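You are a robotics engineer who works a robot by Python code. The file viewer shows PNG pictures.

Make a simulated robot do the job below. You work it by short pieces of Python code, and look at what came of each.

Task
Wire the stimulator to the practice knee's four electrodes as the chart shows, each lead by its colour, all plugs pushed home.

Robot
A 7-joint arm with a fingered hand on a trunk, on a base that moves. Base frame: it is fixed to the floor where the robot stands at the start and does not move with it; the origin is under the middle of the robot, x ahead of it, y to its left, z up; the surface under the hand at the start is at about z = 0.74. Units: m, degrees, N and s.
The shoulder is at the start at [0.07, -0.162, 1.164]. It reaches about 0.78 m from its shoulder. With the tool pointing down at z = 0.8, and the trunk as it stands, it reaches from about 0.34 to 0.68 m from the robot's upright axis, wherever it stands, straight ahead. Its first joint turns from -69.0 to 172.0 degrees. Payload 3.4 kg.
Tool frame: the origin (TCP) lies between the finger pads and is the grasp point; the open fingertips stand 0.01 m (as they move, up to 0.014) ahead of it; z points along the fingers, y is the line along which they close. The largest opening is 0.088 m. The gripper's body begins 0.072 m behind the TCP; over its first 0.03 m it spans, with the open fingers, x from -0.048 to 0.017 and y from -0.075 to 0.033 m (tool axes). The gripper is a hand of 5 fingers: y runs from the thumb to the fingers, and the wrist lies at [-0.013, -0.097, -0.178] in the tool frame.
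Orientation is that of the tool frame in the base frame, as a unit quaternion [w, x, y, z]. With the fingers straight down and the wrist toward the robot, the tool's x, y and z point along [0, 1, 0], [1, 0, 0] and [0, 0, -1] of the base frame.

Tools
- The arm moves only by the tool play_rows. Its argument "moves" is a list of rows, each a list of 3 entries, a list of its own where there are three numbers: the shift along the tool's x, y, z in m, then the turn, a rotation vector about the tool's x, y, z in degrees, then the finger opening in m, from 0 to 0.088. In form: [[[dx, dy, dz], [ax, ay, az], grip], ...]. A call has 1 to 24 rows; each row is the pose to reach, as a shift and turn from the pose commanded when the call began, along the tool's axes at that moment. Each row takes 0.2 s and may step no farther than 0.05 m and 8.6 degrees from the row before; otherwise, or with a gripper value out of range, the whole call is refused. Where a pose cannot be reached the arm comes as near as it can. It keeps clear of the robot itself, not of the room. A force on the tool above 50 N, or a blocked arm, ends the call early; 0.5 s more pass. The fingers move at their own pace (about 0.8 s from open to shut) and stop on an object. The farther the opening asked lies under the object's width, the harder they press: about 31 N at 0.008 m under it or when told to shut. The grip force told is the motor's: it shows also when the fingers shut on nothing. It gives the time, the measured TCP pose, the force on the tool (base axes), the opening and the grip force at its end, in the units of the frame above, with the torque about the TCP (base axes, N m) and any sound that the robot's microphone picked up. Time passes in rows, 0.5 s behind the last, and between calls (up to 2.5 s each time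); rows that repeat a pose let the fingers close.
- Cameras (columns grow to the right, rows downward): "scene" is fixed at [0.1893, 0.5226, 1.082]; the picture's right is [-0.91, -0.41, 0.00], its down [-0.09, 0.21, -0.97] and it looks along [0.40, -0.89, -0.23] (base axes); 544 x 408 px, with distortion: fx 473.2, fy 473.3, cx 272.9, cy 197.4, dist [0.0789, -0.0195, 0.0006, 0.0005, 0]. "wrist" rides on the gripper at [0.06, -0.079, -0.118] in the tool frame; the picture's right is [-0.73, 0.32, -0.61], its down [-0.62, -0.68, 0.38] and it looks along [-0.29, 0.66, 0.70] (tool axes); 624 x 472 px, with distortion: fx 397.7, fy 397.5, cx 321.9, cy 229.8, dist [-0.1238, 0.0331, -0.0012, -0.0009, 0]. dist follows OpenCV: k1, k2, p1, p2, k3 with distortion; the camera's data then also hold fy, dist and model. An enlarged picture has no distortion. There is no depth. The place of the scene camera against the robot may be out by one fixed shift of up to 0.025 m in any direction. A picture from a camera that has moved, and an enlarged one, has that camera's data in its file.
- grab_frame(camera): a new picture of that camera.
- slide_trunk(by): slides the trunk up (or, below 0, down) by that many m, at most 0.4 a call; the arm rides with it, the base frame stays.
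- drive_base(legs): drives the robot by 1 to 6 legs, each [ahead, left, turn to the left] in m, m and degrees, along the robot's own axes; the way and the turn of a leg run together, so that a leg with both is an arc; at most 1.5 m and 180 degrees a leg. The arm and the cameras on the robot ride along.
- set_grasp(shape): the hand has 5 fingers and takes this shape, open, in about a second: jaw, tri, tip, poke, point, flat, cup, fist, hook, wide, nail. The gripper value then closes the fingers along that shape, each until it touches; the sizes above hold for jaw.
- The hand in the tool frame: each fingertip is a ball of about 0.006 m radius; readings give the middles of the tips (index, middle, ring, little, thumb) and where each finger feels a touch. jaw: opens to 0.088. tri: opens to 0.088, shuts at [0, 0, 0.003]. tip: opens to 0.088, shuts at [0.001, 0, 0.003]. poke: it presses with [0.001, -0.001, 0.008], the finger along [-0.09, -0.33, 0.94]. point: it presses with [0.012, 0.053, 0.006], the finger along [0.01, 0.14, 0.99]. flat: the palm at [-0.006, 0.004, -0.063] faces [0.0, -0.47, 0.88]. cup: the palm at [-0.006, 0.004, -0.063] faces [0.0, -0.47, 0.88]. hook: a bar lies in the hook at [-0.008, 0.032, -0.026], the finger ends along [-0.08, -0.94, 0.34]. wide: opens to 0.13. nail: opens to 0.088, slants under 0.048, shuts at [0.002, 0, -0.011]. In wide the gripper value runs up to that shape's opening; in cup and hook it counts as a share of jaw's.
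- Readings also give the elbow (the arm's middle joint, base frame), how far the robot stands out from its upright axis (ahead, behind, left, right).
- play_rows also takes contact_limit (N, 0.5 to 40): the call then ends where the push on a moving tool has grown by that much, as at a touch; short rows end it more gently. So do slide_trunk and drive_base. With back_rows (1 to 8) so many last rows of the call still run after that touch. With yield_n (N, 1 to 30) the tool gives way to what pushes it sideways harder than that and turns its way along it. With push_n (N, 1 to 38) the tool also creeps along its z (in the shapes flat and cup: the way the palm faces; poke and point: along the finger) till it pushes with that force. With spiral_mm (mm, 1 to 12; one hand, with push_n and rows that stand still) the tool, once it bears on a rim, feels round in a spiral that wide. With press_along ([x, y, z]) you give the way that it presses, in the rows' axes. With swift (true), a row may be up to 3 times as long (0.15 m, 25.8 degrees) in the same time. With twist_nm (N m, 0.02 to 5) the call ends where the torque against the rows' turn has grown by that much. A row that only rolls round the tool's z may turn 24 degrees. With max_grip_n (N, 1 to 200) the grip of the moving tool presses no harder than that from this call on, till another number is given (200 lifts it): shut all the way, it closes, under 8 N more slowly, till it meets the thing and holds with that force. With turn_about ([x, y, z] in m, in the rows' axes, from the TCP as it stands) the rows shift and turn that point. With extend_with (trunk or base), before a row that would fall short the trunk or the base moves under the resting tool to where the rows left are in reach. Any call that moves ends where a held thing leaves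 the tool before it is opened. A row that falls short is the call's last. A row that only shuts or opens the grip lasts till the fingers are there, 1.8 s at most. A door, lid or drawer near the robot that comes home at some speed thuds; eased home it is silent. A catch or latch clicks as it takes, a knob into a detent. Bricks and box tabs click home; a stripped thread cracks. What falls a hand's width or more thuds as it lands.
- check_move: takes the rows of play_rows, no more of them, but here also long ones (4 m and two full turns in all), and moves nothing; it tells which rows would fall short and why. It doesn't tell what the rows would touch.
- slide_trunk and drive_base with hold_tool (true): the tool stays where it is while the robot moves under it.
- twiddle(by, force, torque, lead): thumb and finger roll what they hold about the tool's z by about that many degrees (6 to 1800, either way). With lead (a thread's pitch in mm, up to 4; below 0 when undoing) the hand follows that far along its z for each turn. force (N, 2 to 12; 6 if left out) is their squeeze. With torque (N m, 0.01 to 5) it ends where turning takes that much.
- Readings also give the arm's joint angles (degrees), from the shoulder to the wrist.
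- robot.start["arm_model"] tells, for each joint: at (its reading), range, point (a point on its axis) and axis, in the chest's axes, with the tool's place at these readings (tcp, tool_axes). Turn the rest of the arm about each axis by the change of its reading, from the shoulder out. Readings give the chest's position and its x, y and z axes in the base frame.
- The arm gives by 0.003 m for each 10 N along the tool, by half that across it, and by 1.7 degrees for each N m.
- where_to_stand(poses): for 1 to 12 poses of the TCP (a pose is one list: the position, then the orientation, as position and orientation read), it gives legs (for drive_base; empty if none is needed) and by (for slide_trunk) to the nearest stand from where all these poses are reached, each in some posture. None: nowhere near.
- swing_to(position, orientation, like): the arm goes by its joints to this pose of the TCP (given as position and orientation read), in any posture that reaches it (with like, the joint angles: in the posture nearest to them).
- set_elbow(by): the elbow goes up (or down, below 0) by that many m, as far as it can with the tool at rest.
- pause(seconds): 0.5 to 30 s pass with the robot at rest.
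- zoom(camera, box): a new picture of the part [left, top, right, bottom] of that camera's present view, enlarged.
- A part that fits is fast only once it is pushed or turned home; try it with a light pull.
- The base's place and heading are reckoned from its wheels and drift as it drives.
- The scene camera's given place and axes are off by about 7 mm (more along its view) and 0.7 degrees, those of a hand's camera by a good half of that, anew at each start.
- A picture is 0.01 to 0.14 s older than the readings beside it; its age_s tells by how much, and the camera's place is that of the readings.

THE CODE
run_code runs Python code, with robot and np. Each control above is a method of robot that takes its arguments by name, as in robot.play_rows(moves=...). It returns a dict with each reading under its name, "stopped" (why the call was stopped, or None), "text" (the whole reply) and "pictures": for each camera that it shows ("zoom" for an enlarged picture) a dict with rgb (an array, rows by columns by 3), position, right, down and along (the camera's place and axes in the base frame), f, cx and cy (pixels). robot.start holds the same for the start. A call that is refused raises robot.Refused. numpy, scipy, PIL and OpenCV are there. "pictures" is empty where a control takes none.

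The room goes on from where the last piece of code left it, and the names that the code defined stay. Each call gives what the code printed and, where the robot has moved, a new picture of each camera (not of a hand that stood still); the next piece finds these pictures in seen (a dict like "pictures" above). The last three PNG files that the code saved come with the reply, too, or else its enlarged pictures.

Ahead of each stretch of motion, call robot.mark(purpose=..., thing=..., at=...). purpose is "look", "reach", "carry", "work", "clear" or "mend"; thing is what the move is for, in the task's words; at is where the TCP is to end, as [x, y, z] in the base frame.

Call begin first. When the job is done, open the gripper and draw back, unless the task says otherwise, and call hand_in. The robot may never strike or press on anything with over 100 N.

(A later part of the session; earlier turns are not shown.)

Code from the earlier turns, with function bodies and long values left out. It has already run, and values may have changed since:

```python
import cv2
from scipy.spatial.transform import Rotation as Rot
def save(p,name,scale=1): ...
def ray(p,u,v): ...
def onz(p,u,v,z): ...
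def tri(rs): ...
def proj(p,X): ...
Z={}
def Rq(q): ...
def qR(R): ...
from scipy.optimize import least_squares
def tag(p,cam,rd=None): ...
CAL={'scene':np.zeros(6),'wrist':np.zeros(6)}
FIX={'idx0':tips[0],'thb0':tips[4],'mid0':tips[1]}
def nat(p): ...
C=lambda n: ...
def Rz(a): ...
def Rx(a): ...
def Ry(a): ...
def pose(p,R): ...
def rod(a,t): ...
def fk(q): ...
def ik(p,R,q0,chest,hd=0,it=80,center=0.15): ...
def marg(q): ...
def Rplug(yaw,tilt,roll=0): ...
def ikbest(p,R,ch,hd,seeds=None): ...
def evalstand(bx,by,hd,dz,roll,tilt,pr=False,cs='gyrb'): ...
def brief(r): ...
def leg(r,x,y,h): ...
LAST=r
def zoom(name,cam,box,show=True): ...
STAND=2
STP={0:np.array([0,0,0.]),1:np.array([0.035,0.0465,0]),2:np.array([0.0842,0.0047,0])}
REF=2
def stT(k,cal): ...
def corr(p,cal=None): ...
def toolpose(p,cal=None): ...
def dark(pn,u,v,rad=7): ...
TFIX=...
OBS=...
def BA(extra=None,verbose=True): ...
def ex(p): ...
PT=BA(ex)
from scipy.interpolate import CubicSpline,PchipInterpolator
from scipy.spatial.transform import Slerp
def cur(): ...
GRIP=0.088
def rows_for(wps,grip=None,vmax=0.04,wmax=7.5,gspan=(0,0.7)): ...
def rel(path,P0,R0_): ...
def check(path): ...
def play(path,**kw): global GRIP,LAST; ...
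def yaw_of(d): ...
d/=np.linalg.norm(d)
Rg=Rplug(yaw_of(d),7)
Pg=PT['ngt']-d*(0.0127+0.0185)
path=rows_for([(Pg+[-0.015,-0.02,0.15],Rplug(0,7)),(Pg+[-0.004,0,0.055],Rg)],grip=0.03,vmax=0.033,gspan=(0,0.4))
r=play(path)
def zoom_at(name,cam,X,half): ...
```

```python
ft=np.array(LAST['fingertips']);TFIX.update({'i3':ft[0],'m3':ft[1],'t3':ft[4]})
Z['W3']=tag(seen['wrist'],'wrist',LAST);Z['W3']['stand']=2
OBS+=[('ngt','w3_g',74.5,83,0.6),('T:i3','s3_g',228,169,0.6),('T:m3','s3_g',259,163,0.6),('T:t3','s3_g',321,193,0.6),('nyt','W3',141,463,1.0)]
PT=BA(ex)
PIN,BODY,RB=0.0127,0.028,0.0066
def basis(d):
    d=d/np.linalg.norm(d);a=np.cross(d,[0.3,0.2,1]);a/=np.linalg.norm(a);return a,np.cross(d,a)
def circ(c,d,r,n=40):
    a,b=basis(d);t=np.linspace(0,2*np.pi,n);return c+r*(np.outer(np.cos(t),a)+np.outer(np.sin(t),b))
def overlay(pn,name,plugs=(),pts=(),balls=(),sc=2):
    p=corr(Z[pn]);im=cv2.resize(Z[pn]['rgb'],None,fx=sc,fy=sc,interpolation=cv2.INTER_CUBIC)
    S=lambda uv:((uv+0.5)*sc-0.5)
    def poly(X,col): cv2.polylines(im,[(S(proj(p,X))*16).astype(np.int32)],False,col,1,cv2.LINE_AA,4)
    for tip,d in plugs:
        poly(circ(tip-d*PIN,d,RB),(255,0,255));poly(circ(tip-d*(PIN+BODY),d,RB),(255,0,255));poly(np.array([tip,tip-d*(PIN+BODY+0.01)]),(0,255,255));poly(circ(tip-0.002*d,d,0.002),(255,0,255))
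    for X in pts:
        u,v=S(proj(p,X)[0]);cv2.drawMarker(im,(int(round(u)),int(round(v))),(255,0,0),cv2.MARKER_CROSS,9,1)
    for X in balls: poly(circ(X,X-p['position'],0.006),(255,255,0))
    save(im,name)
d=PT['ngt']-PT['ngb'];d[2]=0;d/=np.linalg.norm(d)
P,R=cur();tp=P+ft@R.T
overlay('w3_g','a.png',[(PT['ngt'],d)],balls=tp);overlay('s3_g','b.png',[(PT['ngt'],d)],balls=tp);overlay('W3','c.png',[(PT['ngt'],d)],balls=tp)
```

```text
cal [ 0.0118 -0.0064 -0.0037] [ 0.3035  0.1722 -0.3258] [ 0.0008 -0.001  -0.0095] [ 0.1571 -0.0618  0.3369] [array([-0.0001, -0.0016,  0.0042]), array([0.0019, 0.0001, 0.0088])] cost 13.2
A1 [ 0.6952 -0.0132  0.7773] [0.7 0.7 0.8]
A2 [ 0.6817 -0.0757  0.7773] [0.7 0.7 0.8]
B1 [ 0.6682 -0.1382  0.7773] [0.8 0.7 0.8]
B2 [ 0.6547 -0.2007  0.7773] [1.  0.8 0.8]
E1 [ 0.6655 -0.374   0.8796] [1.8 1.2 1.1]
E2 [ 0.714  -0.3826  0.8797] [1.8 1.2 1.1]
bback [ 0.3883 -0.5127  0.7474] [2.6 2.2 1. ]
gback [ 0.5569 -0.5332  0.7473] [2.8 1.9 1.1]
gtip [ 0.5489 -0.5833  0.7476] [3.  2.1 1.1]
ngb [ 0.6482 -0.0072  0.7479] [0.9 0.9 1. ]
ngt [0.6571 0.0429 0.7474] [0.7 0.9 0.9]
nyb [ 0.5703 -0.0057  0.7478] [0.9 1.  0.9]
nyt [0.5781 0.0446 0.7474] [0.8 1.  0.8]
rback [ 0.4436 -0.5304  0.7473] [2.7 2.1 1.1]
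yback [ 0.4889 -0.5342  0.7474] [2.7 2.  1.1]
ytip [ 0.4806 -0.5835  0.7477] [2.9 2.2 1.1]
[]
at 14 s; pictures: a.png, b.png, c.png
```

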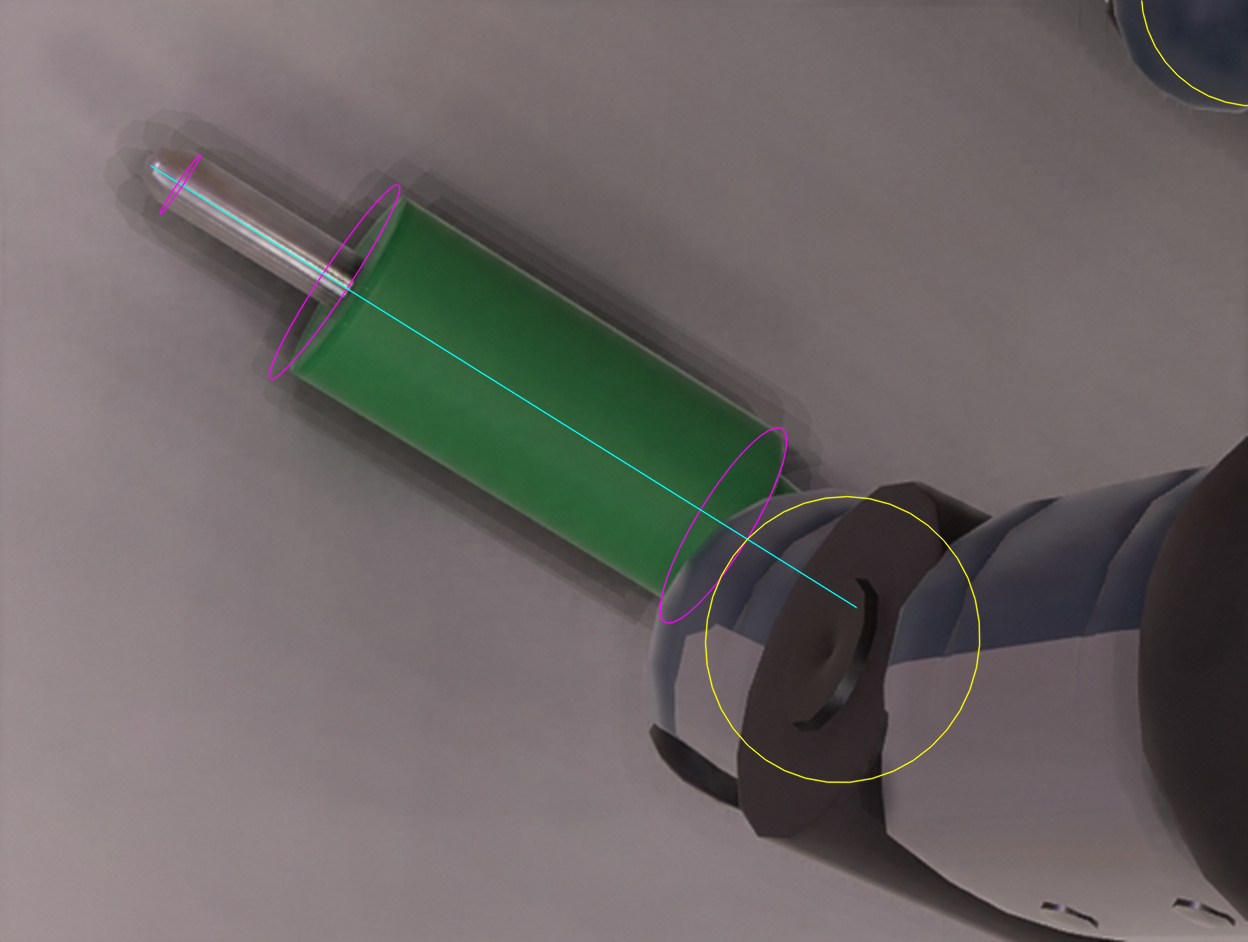

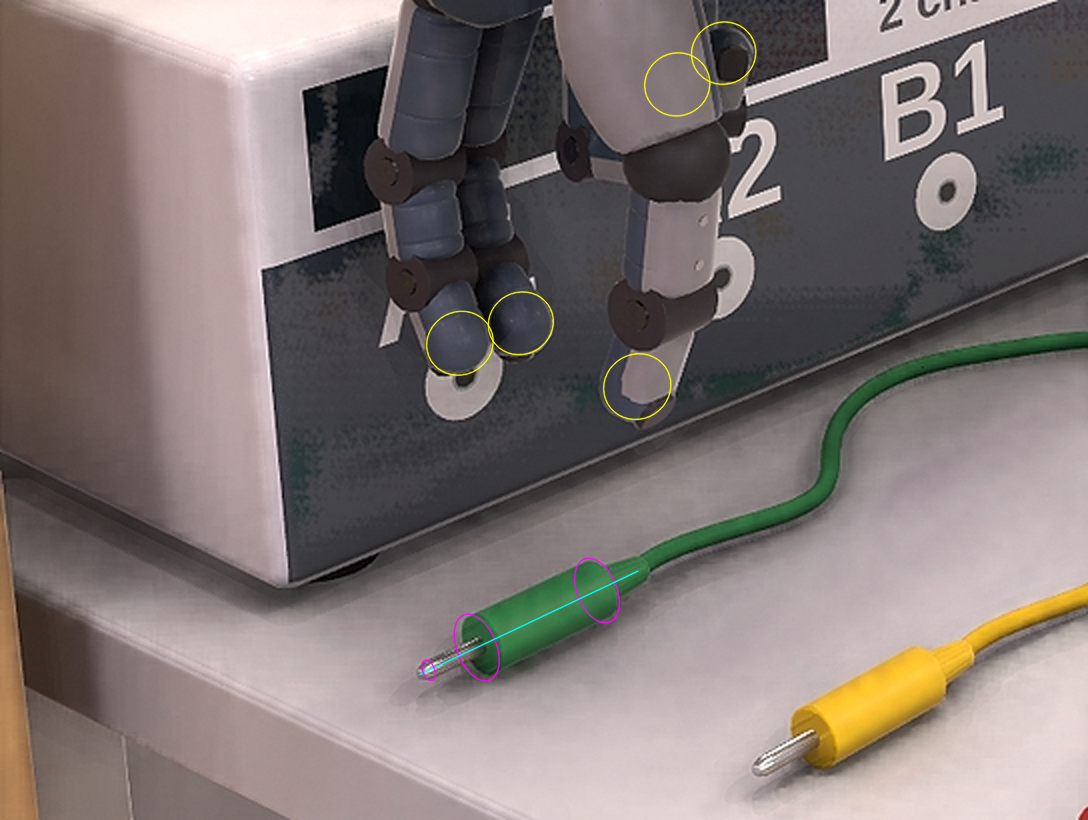

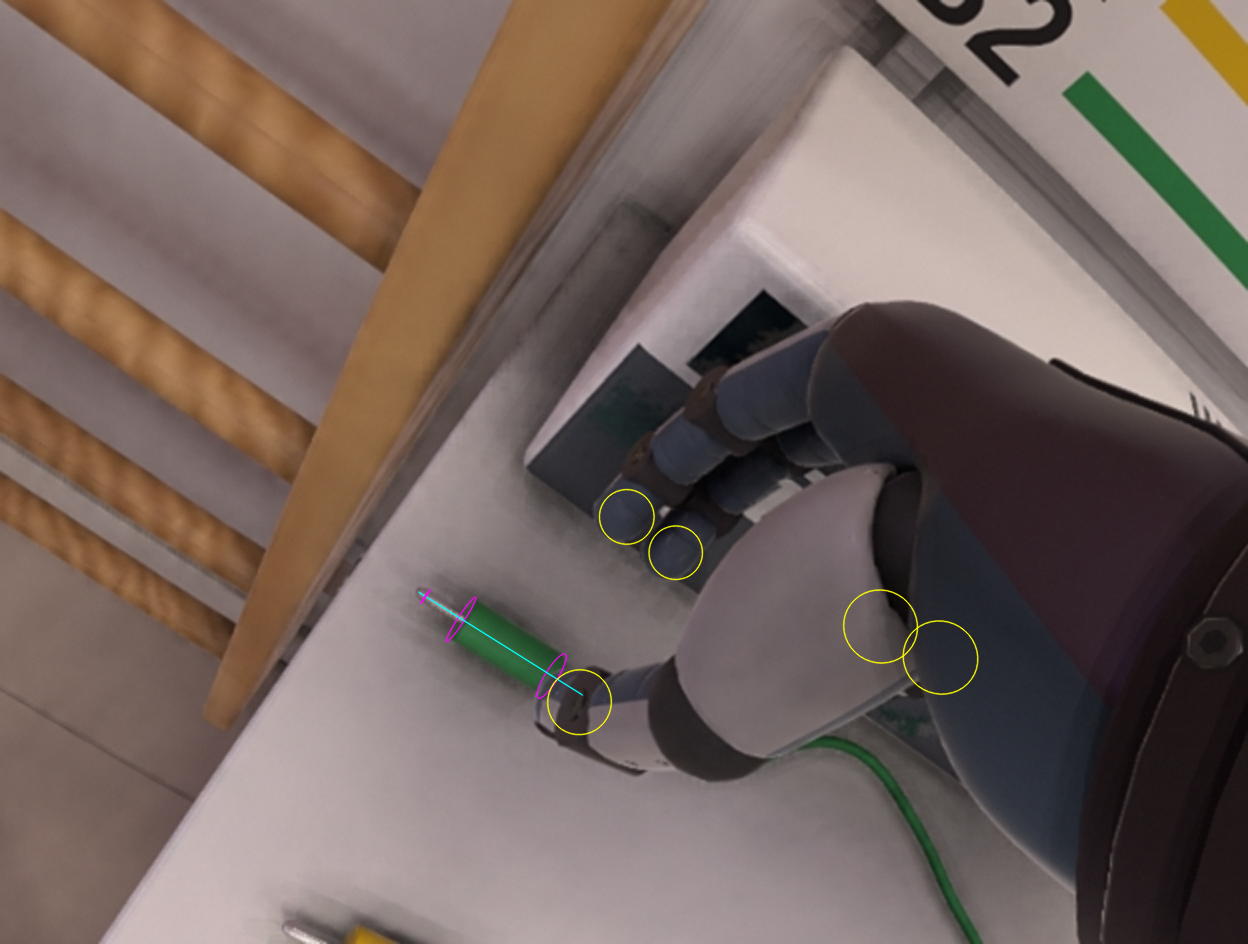

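```python
PIN,BODY,RB=0.014,0.027,0.006
OBS+=[('T:i3','W3',310.5,258.7,1.0),('T:m3','W3',334.3,276.7,1.0),('T:t3','w3_g',398,320,1.5)]
PT=BA(ex,verbose=False);print(CAL['wrist'],PT['ngt'],PT['ngb'],[PT[k] for k in ('A1','A2','B1','B2')])
d=PT['ngt']-PT['ngb'];d[2]=0;d/=np.linalg.norm(d)
G=0.0165
Rg=Rplug(yaw_of(d)+0.5,7);Pg=PT['ngt']-d*(PIN+G+0.0004)
path=rows_for([(Pg+[0,0,0.014],Rg)],vmax=0.018)
r=play(path)
P,R=cur()
r=play([(np.r_[Pg[:2],z],Rg,GRIP) for z in np.arange(P[2]-0.003,Pg[2]-0.001,-0.002)],contact_limit=2.5)
print(r['text'])
```

```text
[ 0.0022 -0.0016 -0.0094  0.0007 -0.0024  0.0046] [0.6576 0.0419 0.7476] [ 0.6488 -0.008   0.748 ] [array([ 0.6958, -0.0139,  0.7773]), array([ 0.6824, -0.0765,  0.7773]), array([ 0.669 , -0.139 ,  0.7773]), array([ 0.6556, -0.2015,  0.7773])]
stop: None | t 15.5 P [0.6507, 0.0125, 0.7608] F [0.1, -0.3, -0.1] T [0.01, -0.02, 0.01] w 0.0288 ff 0.1 q [33.5, 44.5, -81.5, 69.0, 7.0, -45.7, 118.0]
    joints allow a turn about the tool's z of: [80.0, -90.0] / stops so far: 1
   err mm [-1.5  1.  -0.8] deg [ 0.27  0.32 -0.04]
stop: stopped in row 6: the force on the tool changed by as much as was asked; the commanded pose now lies on the row's line, as far along as the tool got | t 17.3 P [0.6526, 0.0123, 0.752] F [-2.5, 0.6, -0.2] T [0.01, -0.05, -0.03] w 0.0287 ff 0.0 q [32.7, 42.5, -81.0, 65.2, 5.2, -44.2, 118.8]
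    touch: [-, [-0.0085, 0.0489, -0.0285], -, -, -] / joints allow a turn about the tool's z of: [70.0, -80.0] / stops so far: 1 / stopped in row 6: the force on the tool changed by as much as was asked; the commanded pose now lies on the row's line, as far along as the tool got
   err mm [0.4 0.8 4.2] deg [-0.02 -0.23  0.01]
clock: 17.3
position: [0.6526, 0.0123, 0.752]
orientation: [-0.038, 0.762, 0.645, 0.048]
wrist_force: [-2.5, 0.6, -0.2]
wrist_torque: [0.01, -0.05, -0.03]
grip_width: 0.0287
finger_force: 0.0
shape: tri
fingertips: [[0.0071, 0.0203, 0.0039], [-0.0085, 0.0203, 0.0028], [-0.0209, -0.0057, -0.0474], [-0.0311, -0.0067, -0.0521], [0.0001, -0.0223, 0.0035]]
touch: [-, [-0.0085, 0.0489, -0.0285], -, -, -]
joint angles: [32.7, 42.5, -81.0, 65.2, 5.2, -44.2, 118.8]
elbow: [0.455, -0.1593, 1.1178]
joints allow a turn about the tool's z of: [70.0, -80.0]
trunk travel left (down, up): [-0.809, 0.131]
robot x, y, heading: [0.0841, 0.0047, 35.4]
stands out: [0.504, 0.261, 0.261, 0.416]
chest position: [0.0881, 0.0062, 1.3234]
chest axes: [[0.8164, 0.5775, -0.0002], [-0.5775, 0.8164, 0.0018], [0.0012, -0.0013, 1.0]]
stops so far: 1
stopped in row 6: the force on the tool changed by as much as was asked; the commanded pose now lies on the row's line, as far along as the tool got
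at 17 s; pictures: scene, wrist
```

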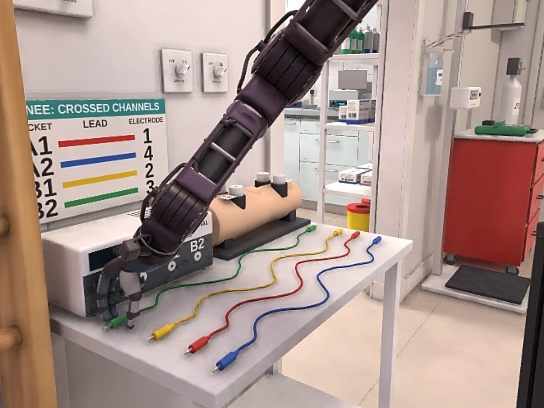

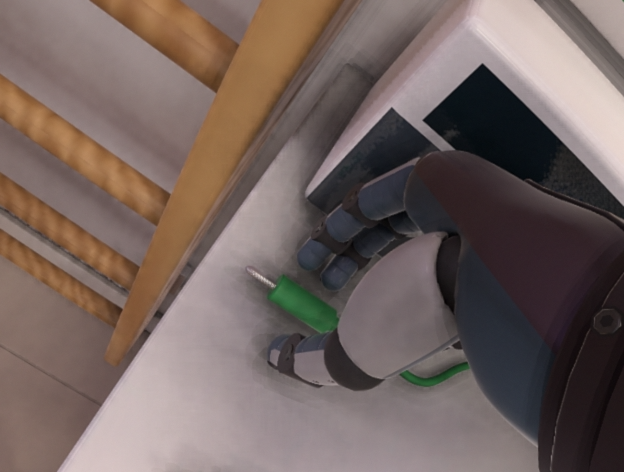

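```python
P,R=cur()
xy=Pg[:2]+np.array([-0.0003,0.0005])
r=play([(np.r_[xy,P[2]],R,0.02),(np.r_[xy,P[2]],R,0.02)])
P,R=cur()
r=play([(np.r_[xy,z],R,GRIP) for z in np.arange(P[2]-0.001,0.7465,-0.001)],contact_limit=2.5)
print(r['fingertips'])
zoom_at('w4_g','wrist',Pg,70);zoom_at('s4_g','scene',Pg,45);
```

```text
stop: None | t 18.7 P [0.6533, 0.012, 0.7513] F [-0.9, 0.0, 0.9] T [0.01, 0.01, 0.0] w 0.0162 ff 0.1 q [32.7, 42.8, -81.0, 65.7, 5.3, -44.3, 118.7]
    joints allow a turn about the tool's z of: [70.0, -80.0] / stops so far: 1
   err mm [ 1.4  0.  -0.7] deg [0. 0. 0.]
stop: stopped in row 1: the held thing left the tool; the commanded pose is now the measured one | t 19.5 P [0.6528, 0.0118, 0.7511] F [0.3, -0.8, 0.1] T [0.02, 0.06, 0.0] w 0.0201 ff 0.1 q [32.6, 42.7, -81.0, 65.6, 5.3, -44.3, 118.7]
    joints allow a turn about the tool's z of: [70.0, -80.0] / stops so far: 1 / stopped in row 1: the held thing left the tool; the commanded pose is now the measured one
   err mm [ 0.9 -0.2  3.8] deg [0. 0. 0.]
[[0.0072, 0.0167, 0.0024], [-0.008, 0.0155, 0.003], [-0.0207, -0.0063, -0.0473], [-0.0313, -0.0072, -0.0526], [0.0001, -0.0162, 0.0029]]
at 19 s; pictures: scene, wrist, 045_zoom.png, 047_zoom.png
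```

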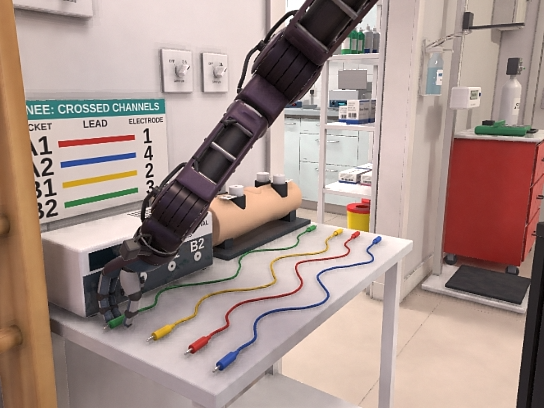

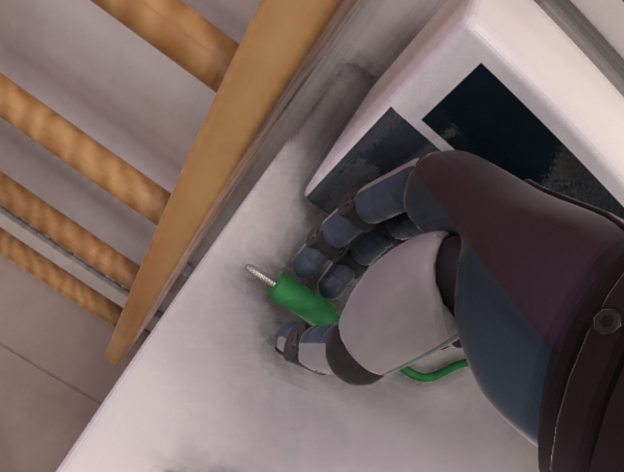

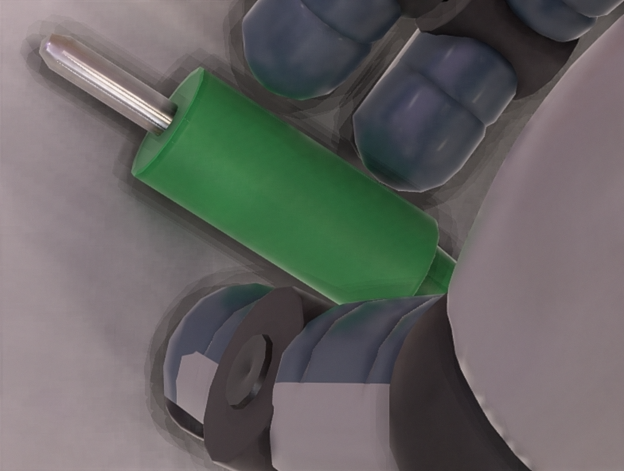

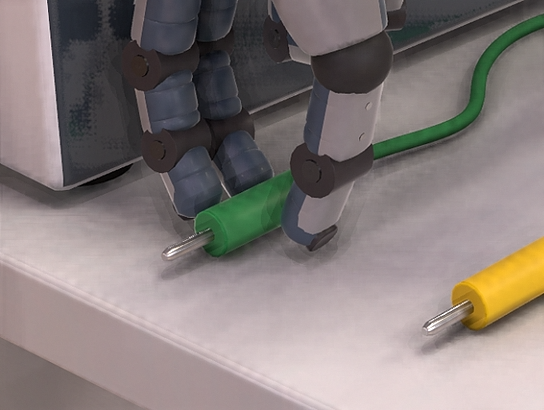

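```python
P,R=cur()
r=play([(np.r_[P[:2],z],R,GRIP) for z in np.arange(P[2]-0.0007,0.747,-0.0007)],contact_limit=2.5)
print(r['fingertips'])
```

```text
stop: stopped in row 5: the force on the tool changed by as much as was asked; the commanded pose now lies on the row's line, as far along as the tool got | t 20.9 P [0.6531, 0.0129, 0.7501] F [-0.2, -1.4, 1.5] T [-0.03, -0.01, -0.03] w 0.0206 ff 0.0 q [32.6, 42.4, -80.9, 64.9, 5.2, -44.0, 118.7]
    touch: [-, [-0.0108, 0.0142, 0.0094], -, -, -] / joints allow a turn about the tool's z of: [70.0, -80.0] / stops so far: 1 / stopped in row 5: the force on the tool changed by as much as was asked; the commanded pose now lies on the row's line, as far along as the tool got
   err mm [0.3 1.1 2.5] deg [-0.09 -0.07 -0.01]
[[0.0072, 0.0167, 0.0024], [-0.007, 0.0164, 0.0034], [-0.0207, -0.0063, -0.0473], [-0.0313, -0.0072, -0.0526], [0.0001, -0.0162, 0.0029]]
at 21 s; pictures: scene, wrist
```

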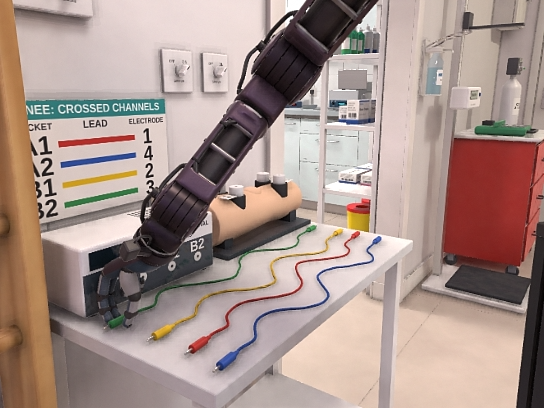

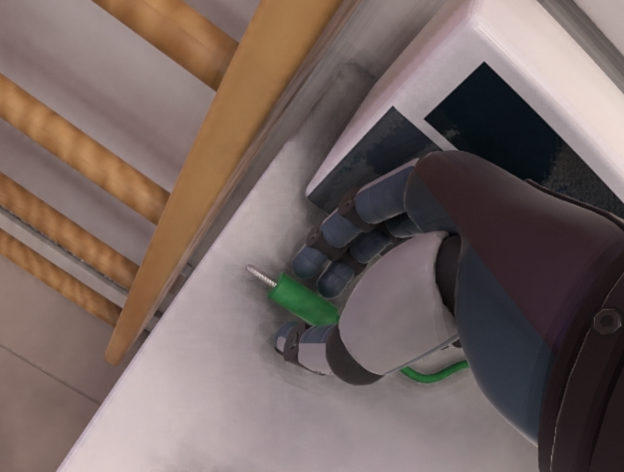

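```python
P,R=cur()
r=play([(P+[0,0,0.0004],R,0.012),(P+[0,0,0.0004],R,0.0),(P+[0,0,0.0004],R,0.0)])
print(r['fingertips'])
zoom_at('w5_g','wrist',Pg,70);zoom_at('s5_g','scene',Pg,45);
```

```text
stop: None | t 22.5 P [0.6539, 0.014, 0.7547] F [0.0, -0.2, 8.4] T [-0.02, -0.06, 0.05] w 0.0079 ff 5.8 q [32.8, 42.9, -80.8, 65.8, 5.3, -44.3, 118.5]
    mean force: [1.06, 0.76, 7.57] / touch: [[0.0057, 0.0045, 0.0051], [-0.0081, 0.0066, 0.006], -, -, [-0.0011, -0.0019, 0.0034]] / joints allow a turn about the tool's z of: [70.0, -80.0] / stops so far: 1
   err mm [0.8 1.1 4.2] deg [ 0.31 -0.18 -0.09]
[[0.0062, 0.0066, 0.0023], [-0.0072, 0.01, 0.0035], [-0.0208, -0.0048, -0.0519], [-0.0313, -0.0048, -0.0577], [-0.0002, -0.0043, 0.0007]]
at 23 s; pictures: scene, wrist, 053_zoom.png, 055_zoom.png
```

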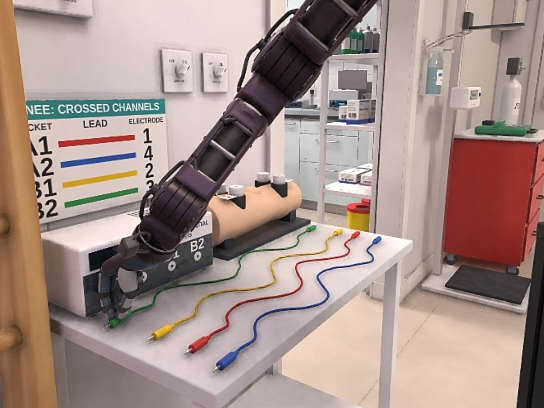

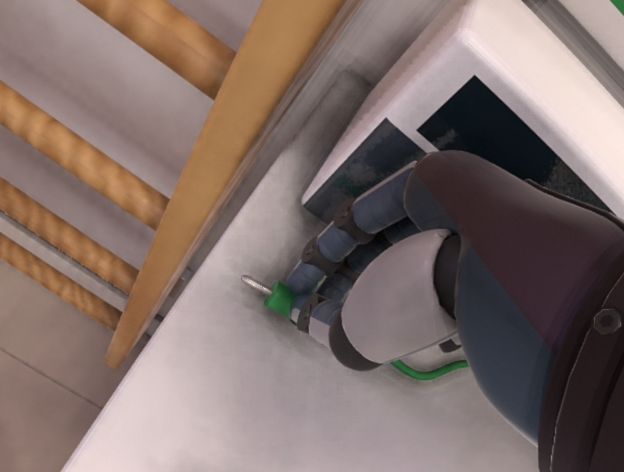

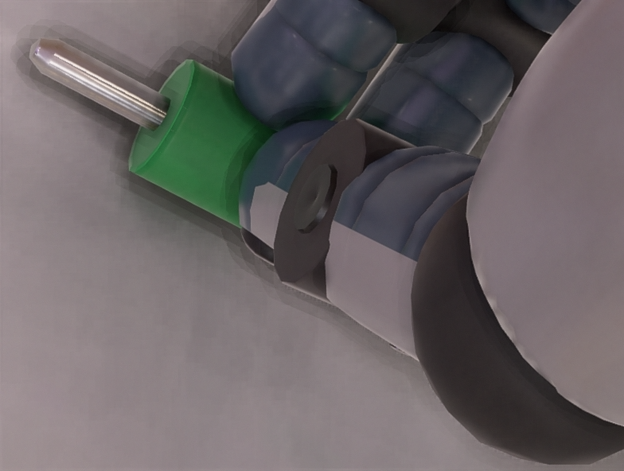

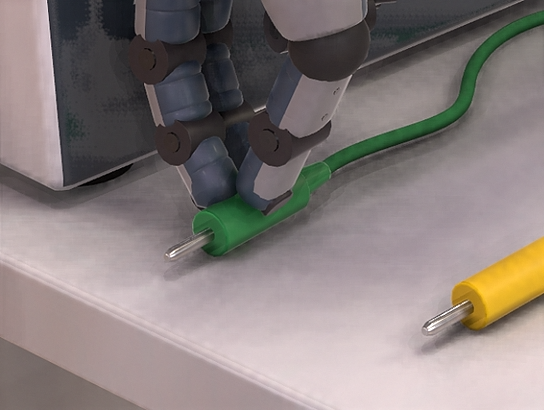

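```python
TGT=(P+[0,0,0.0004],R)
def play(path,ref=None,**kw):
    global LAST,GRIP,TGT
    P0,R0_=cur() if ref is None else ref
    for i in range(0,len(path),24):
        ch=path[i:i+24]
        r=robot.play_rows(moves=rel(ch,P0,R0_),**kw);LAST=r;GRIP=ch[-1][2];brief(r)
        if r['stopped']: break
        P0,R0_=ch[-1][0],ch[-1][1]
    TGT=(P0,R0_) if not r['stopped'] else cur()
    P,R=cur();print('   err mm',((P-path[-1][0])*1000).round(1),'deg',np.degrees(Rot.from_matrix(R@path[-1][1].T).as_rotvec()).round(2))
    return r
def still(n=1,grip=None,**kw):
    P,R=cur();return play([(P,R,GRIP if grip is None else grip)]*n,**kw)
robot.mark(purpose='mend',thing='green lead, stimulator-end plug',at=[0.651,0.011,0.75])
Rg=Rplug(yaw_of(d)+0.5,2);Pn=PT['ngt']-d*(PIN+0.0185);Pn[2]=0.7512;Pn[0]-=0.0005
r=play([(np.r_[TGT[0][:2],0.753],TGT[1],0.021),(np.r_[Pn[:2],0.753],Rg,0.021),(Pn,Rg,0.021)],ref=TGT);print(r['fingertips'])
r=still(4,push_n=3);print(r['fingertips'])
zoom_at('w5_g','wrist',Pg,70);zoom_at('s5_g','scene',Pg,45);
```

```text
stop: None | t 23.7 P [0.6517, 0.0087, 0.7512] F [-0.3, -0.5, 0.6] T [0.0, 0.0, 0.01] w 0.02 ff 0.0 q [34.3, 41.7, -82.1, 65.3, 9.4, -48.4, 113.5]
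    joints allow a turn about the tool's z of: [60.0, -90.0] / stops so far: 1
   err mm [ 0.3 -1.2  0. ] deg [0.29 0.14 0.04]
[[0.0082, 0.0168, 0.004], [-0.0068, 0.0171, 0.0049], [-0.0201, -0.0046, -0.0497], [-0.0292, -0.0073, -0.0529], [0.0002, -0.0165, 0.0031]]
stop: None | t 24.7 P [0.6518, 0.0097, 0.7504] F [0.4, -0.8, 3.8] T [0.04, 0.01, 0.02] w 0.0209 ff 0.1 q [34.1, 41.2, -82.0, 64.1, 9.1, -47.7, 113.5]
    mean force: [0.04, 0.08, 1.04] / touch: [-, [-0.0098, 0.0151, 0.0094], -, -, [0.0023, -0.0194, 0.01]] / joints allow a turn about the tool's z of: [60.0, -90.0] / stops so far: 1
   err mm [ 0.1  1.  -0.8] deg [0.09 0.07 0.  ]
[[0.0083, 0.0156, 0.0031], [-0.0069, 0.0165, 0.0027], [-0.0199, -0.0057, -0.0471], [-0.0291, -0.0076, -0.0524], [0.0002, -0.0165, 0.0031]]
at 25 s; pictures: scene, wrist, 060_zoom.png, 062_zoom.png
```

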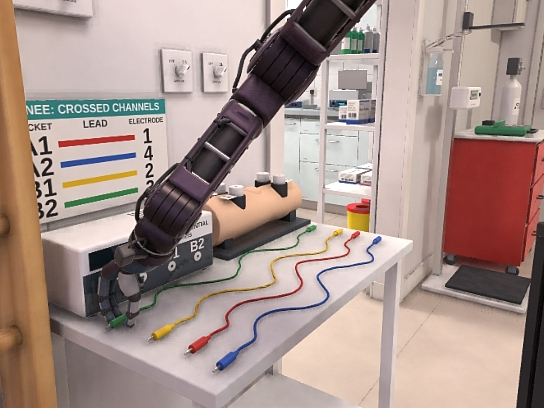

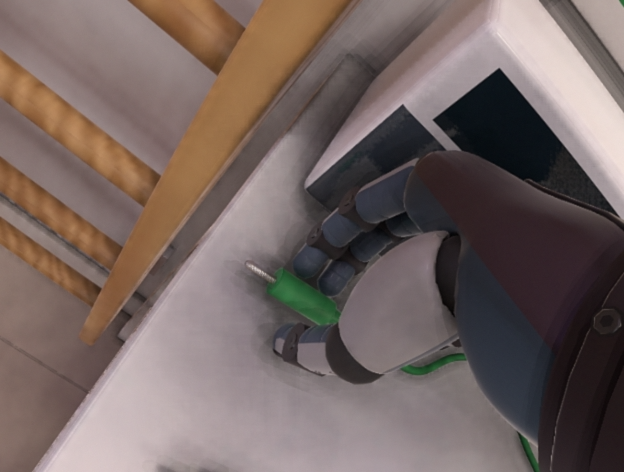

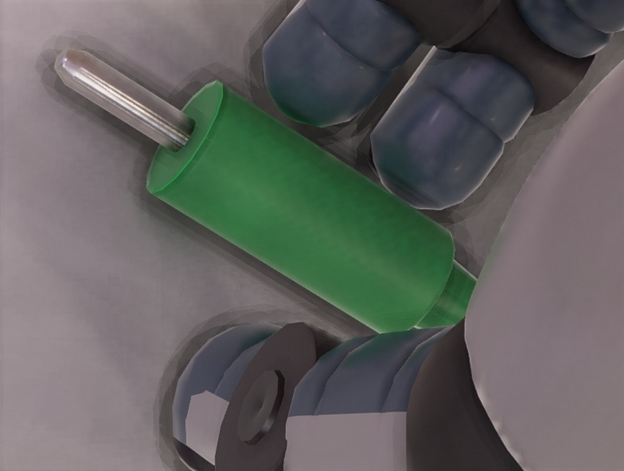

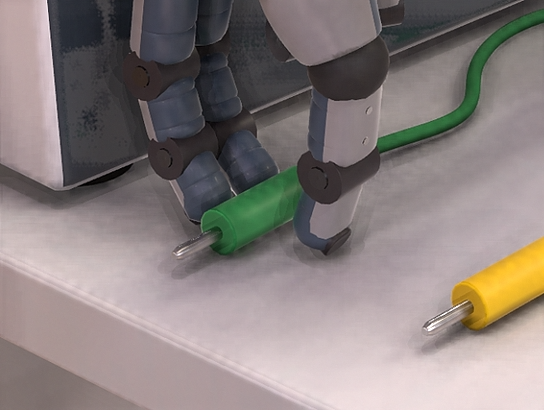

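```python
r=still(3,grip=0.0,push_n=3,max_grip_n=5);print(r['fingertips'])
zoom_at('w5_g','wrist',Pg,70);zoom_at('s5_g','scene',Pg,45);
```

```text
stop: None | t 25.9 P [0.6518, 0.0096, 0.7503] F [0.4, -0.5, 1.6] T [0.0, 0.03, 0.01] w 0.0092 ff 4.7 q [34.1, 41.3, -82.0, 64.3, 9.2, -47.8, 113.4]
    mean force: [-0.89, 0.07, 3.71] / touch: [[0.0075, 0.007, 0.0042], [-0.0079, 0.0064, 0.0017], -, -, [0.0006, -0.0075, 0.0035]] / joints allow a turn about the tool's z of: [60.0, -90.0] / stops so far: 1
   err mm [ 0.  -0.1 -0.1] deg [0.01 0.16 0.  ]
[[0.0086, 0.0093, 0.0028], [-0.0071, 0.0114, 0.003], [-0.0213, -0.0071, -0.0485], [-0.0297, -0.0072, -0.054], [0.0006, -0.0111, 0.0022]]
at 26 s; pictures: scene, wrist, 066_zoom.png, 068_zoom.png
```

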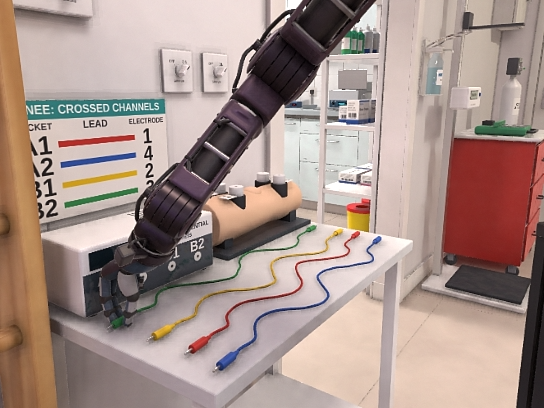

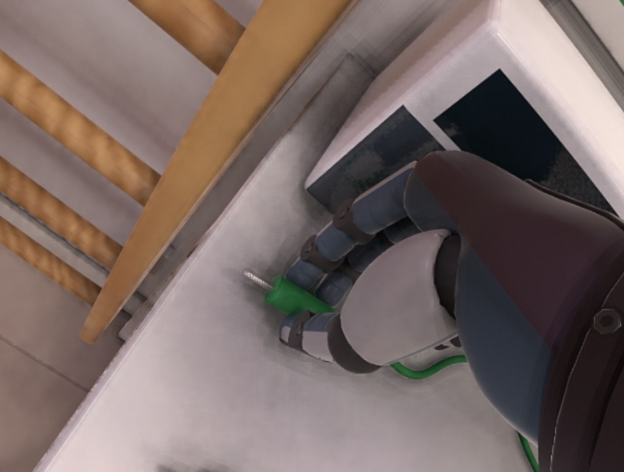

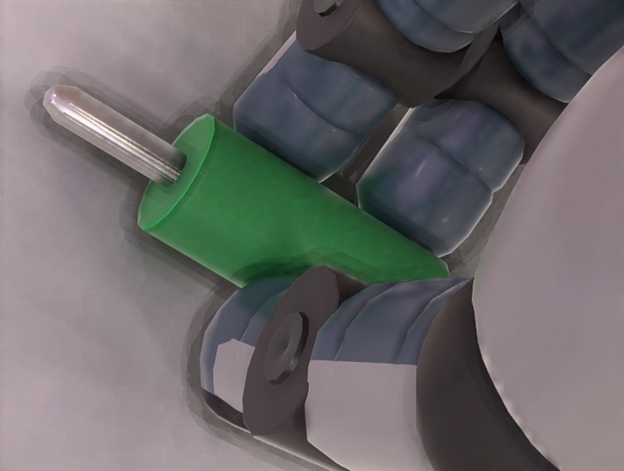

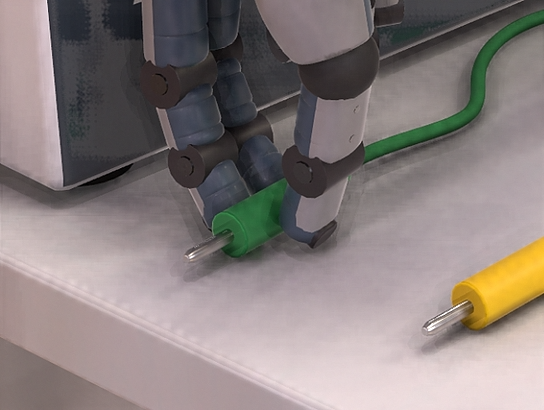

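```python
robot.mark(purpose='carry',thing='green lead to socket B2',at=[0.637,-0.198,0.78])
P,R=cur()
r=play([(P+[-0.001,0,0.004],R,0),(P+[-0.003,0,0.011],R,0),(P+[-0.006,0,0.018],R,0)]);print(r['fingertips'])
P,R=cur()
zoom_at('w6_g','wrist',P,70);zoom_at('s6_g','scene',P,45);
```

```text
stop: None | t 26.9 P [0.645, 0.0111, 0.7664] F [-0.1, -0.5, 0.2] T [0.03, 0.01, 0.01] w 0.0081 ff 4.5 q [34.2, 44.2, -81.4, 71.5, 9.4, -52.2, 113.4]
    touch: [[0.007, 0.0054, 0.0026], [-0.0084, 0.006, 0.003], -, -, [0.0001, -0.0066, 0.0033]] / joints allow a turn about the tool's z of: [70.0, -100.0] / stops so far: 1
   err mm [-0.8  1.5 -1.9] deg [ 0.05 -0.41 -0.17]
[[0.0074, 0.0088, 0.004], [-0.0069, 0.0096, 0.0041], [-0.02, -0.0059, -0.0531], [-0.0303, -0.0067, -0.058], [0.0006, -0.0111, 0.0022]]
at 27 s; pictures: scene, wrist, 072_zoom.png, 074_zoom.png
```

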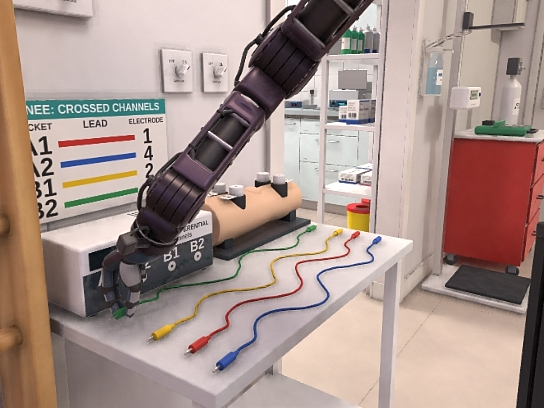

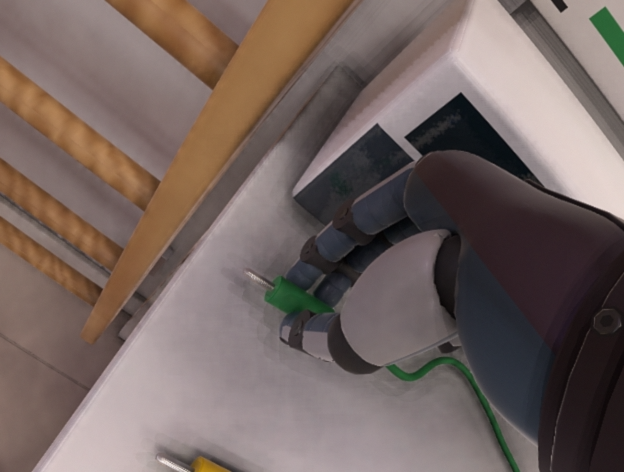

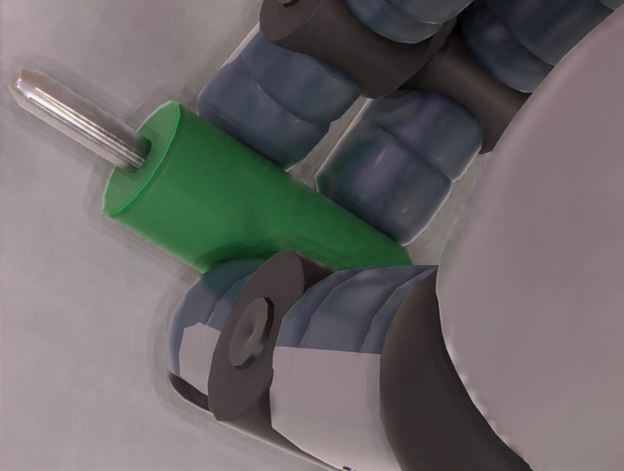

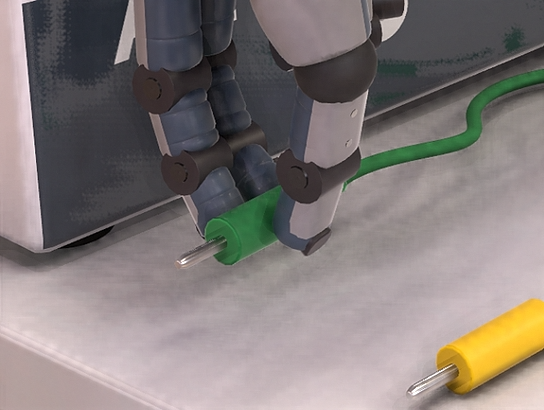

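```python
r=still(3,grip=0.0,max_grip_n=10);print(r['fingertips'])
P,R=cur()
zoom_at('w7_g','wrist',P,70);zoom_at('s7_g','scene',P,45);
```

```text
stop: None | t 27.6 P [0.6469, 0.0103, 0.7677] F [-0.1, 0.8, -0.2] T [0.03, -0.03, 0.01] w 0.0064 ff 9.9 q [34.3, 44.3, -81.4, 71.4, 9.6, -52.1, 113.2]
    mean force: [0.36, -0.3, -0.14] / touch: [[0.0067, 0.0045, 0.0032], [-0.007, 0.0058, 0.0032], -, -, [0.0007, -0.0067, 0.0029]] / joints allow a turn about the tool's z of: [70.0, -100.0] / stops so far: 1
   err mm [ 1.9 -0.8  1.3] deg [-0.15  0.17  0.16]
[[0.007, 0.0077, 0.003], [-0.0069, 0.0096, 0.0041], [-0.0212, -0.0046, -0.054], [-0.0312, -0.0053, -0.06], [-0.0005, -0.0115, 0.0029]]
at 28 s; pictures: scene, wrist, 078_zoom.png, 080_zoom.png
```

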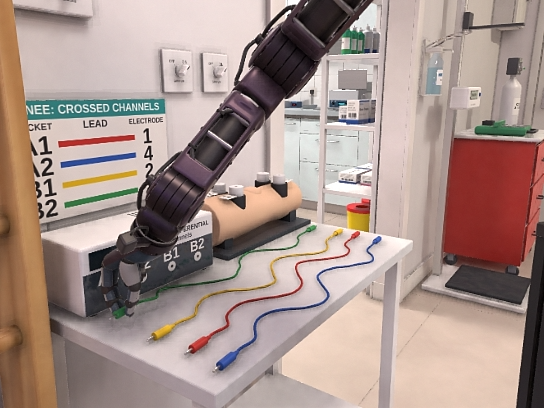

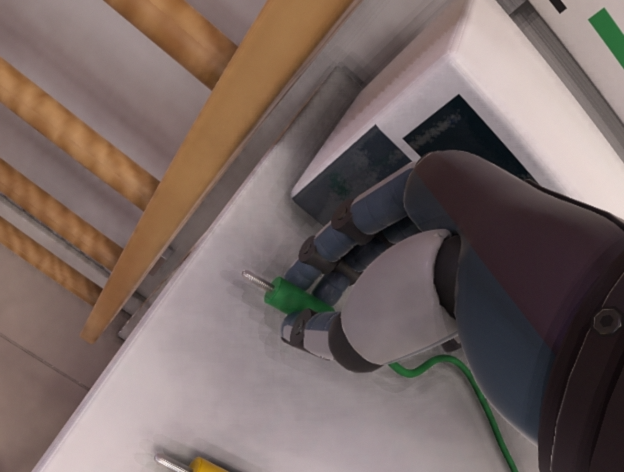

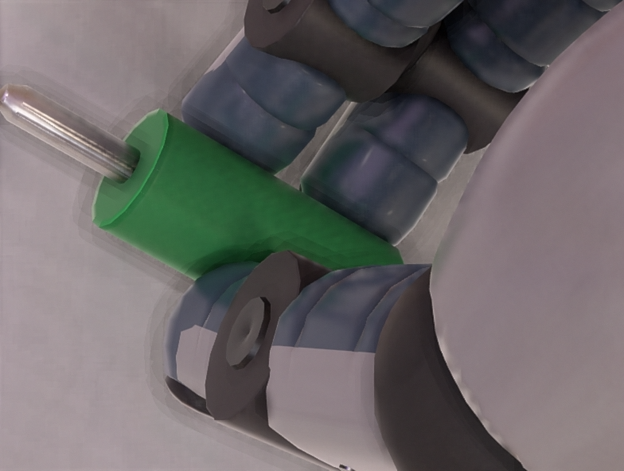

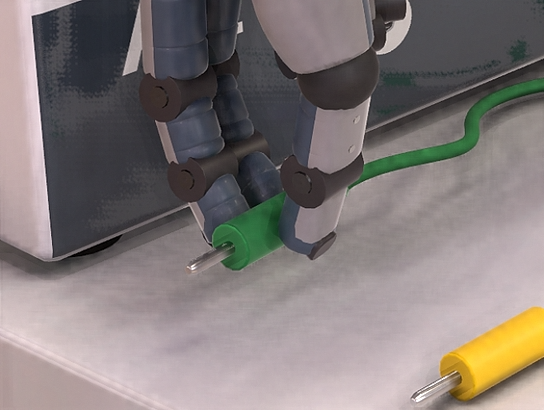

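```python
def tray(pn,u,v):
    a,dd=ray(corr(Z[pn]),u,v);P,R=toolpose(Z[pn]);return R.T@(a-P),R.T@dd
def nrm(pn,u,v): p=Z[pn];return np.array([(u-p['cx'])/p['f'],(v-p['cy'])/p['f']])
print('scene tip shift mm',(nrm('s7_g',189,269)-nrm('s6_g',178,263))*760,' predicted',)
for pn in ('s6_g','s7_g'):
    P,R=toolpose(Z[pn]);print(nrm(pn,*proj(corr(Z[pn]),P+R@[0.032,0,0.004])[0])*760)
for w,s,tw,ts,fw,fs in [('w6_g','s6_g',(12,80),(177.5,263.5),(143,158),(220,243)),('w7_g','s7_g',(0,95),(188,269.5),(131,168),(229,249))]:
    t,e1=tri([tray(w,*tw),tray(s,*ts)]);f,e2=tri([tray(w,*fw),tray(s,*fs)]);print(t,e1,f,e2,np.linalg.norm(t-f),(t-f)/np.linalg.norm(t-f))
```

```text
scene tip shift mm [ 0.9578 -0.6288]  predicted
[-265.0661  193.4727]
[-266.0672  191.4752]
[ 0.0314 -0.0051  0.0025] [0.0001, 0.0001] [ 0.0172 -0.0027  0.0033] [0.0001, 0.0001] 0.014364868134206607 [ 0.9851 -0.1642 -0.0514]
[ 0.0311 -0.0066  0.0035] [0.0004, 0.0004] [ 0.0171 -0.004   0.0042] [0.0003, 0.0003] 0.014270461788869475 [ 0.9817 -0.1836 -0.0513]
at 28 s; pictures: none, as the robot has not moved
```

```python
def unit(v): v=np.array(v,float);return v/np.linalg.norm(v)
def show_inhand(tip,dd,pns,names='abc',sc=2,extra=()):
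    for pn,nm in zip(pns,names):
        P,R=toolpose(Z[pn]);overlay(pn,nm+'.png',[(P+R@tip,R@dd)],pts=extra,sc=sc)
tipT=np.array([0.0311,-0.0064,0.0035]);dT=unit([0.9817,-0.17,-0.04])
show_inhand(tipT,dT,['w7_g','s7_g'])
nS=np.cross(PT['A1']-PT['B2'],[0,0,1]);nS=unit(nS);print(nS,yaw_of(nS))
def onplane(pn,u,v,X0,n):
    o,dd=ray(corr(Z[pn]),u,v);return o+dd*((X0-o)@n)/(dd@n)
print(onplane('s3_g',120,35,PT['A1'],nS),onplane('s3_g',143,292,PT['A1'],nS),onplane('W3',370,113,PT['A1'],nS))
```

```text
[ 0.9778 -0.2097  0.    ] -102.10268948993377
[0.7047 0.0277 0.854 ] [0.7047 0.0276 0.7487] [0.7046 0.0271 0.8546]
at 28 s; pictures: a.png, b.png
```

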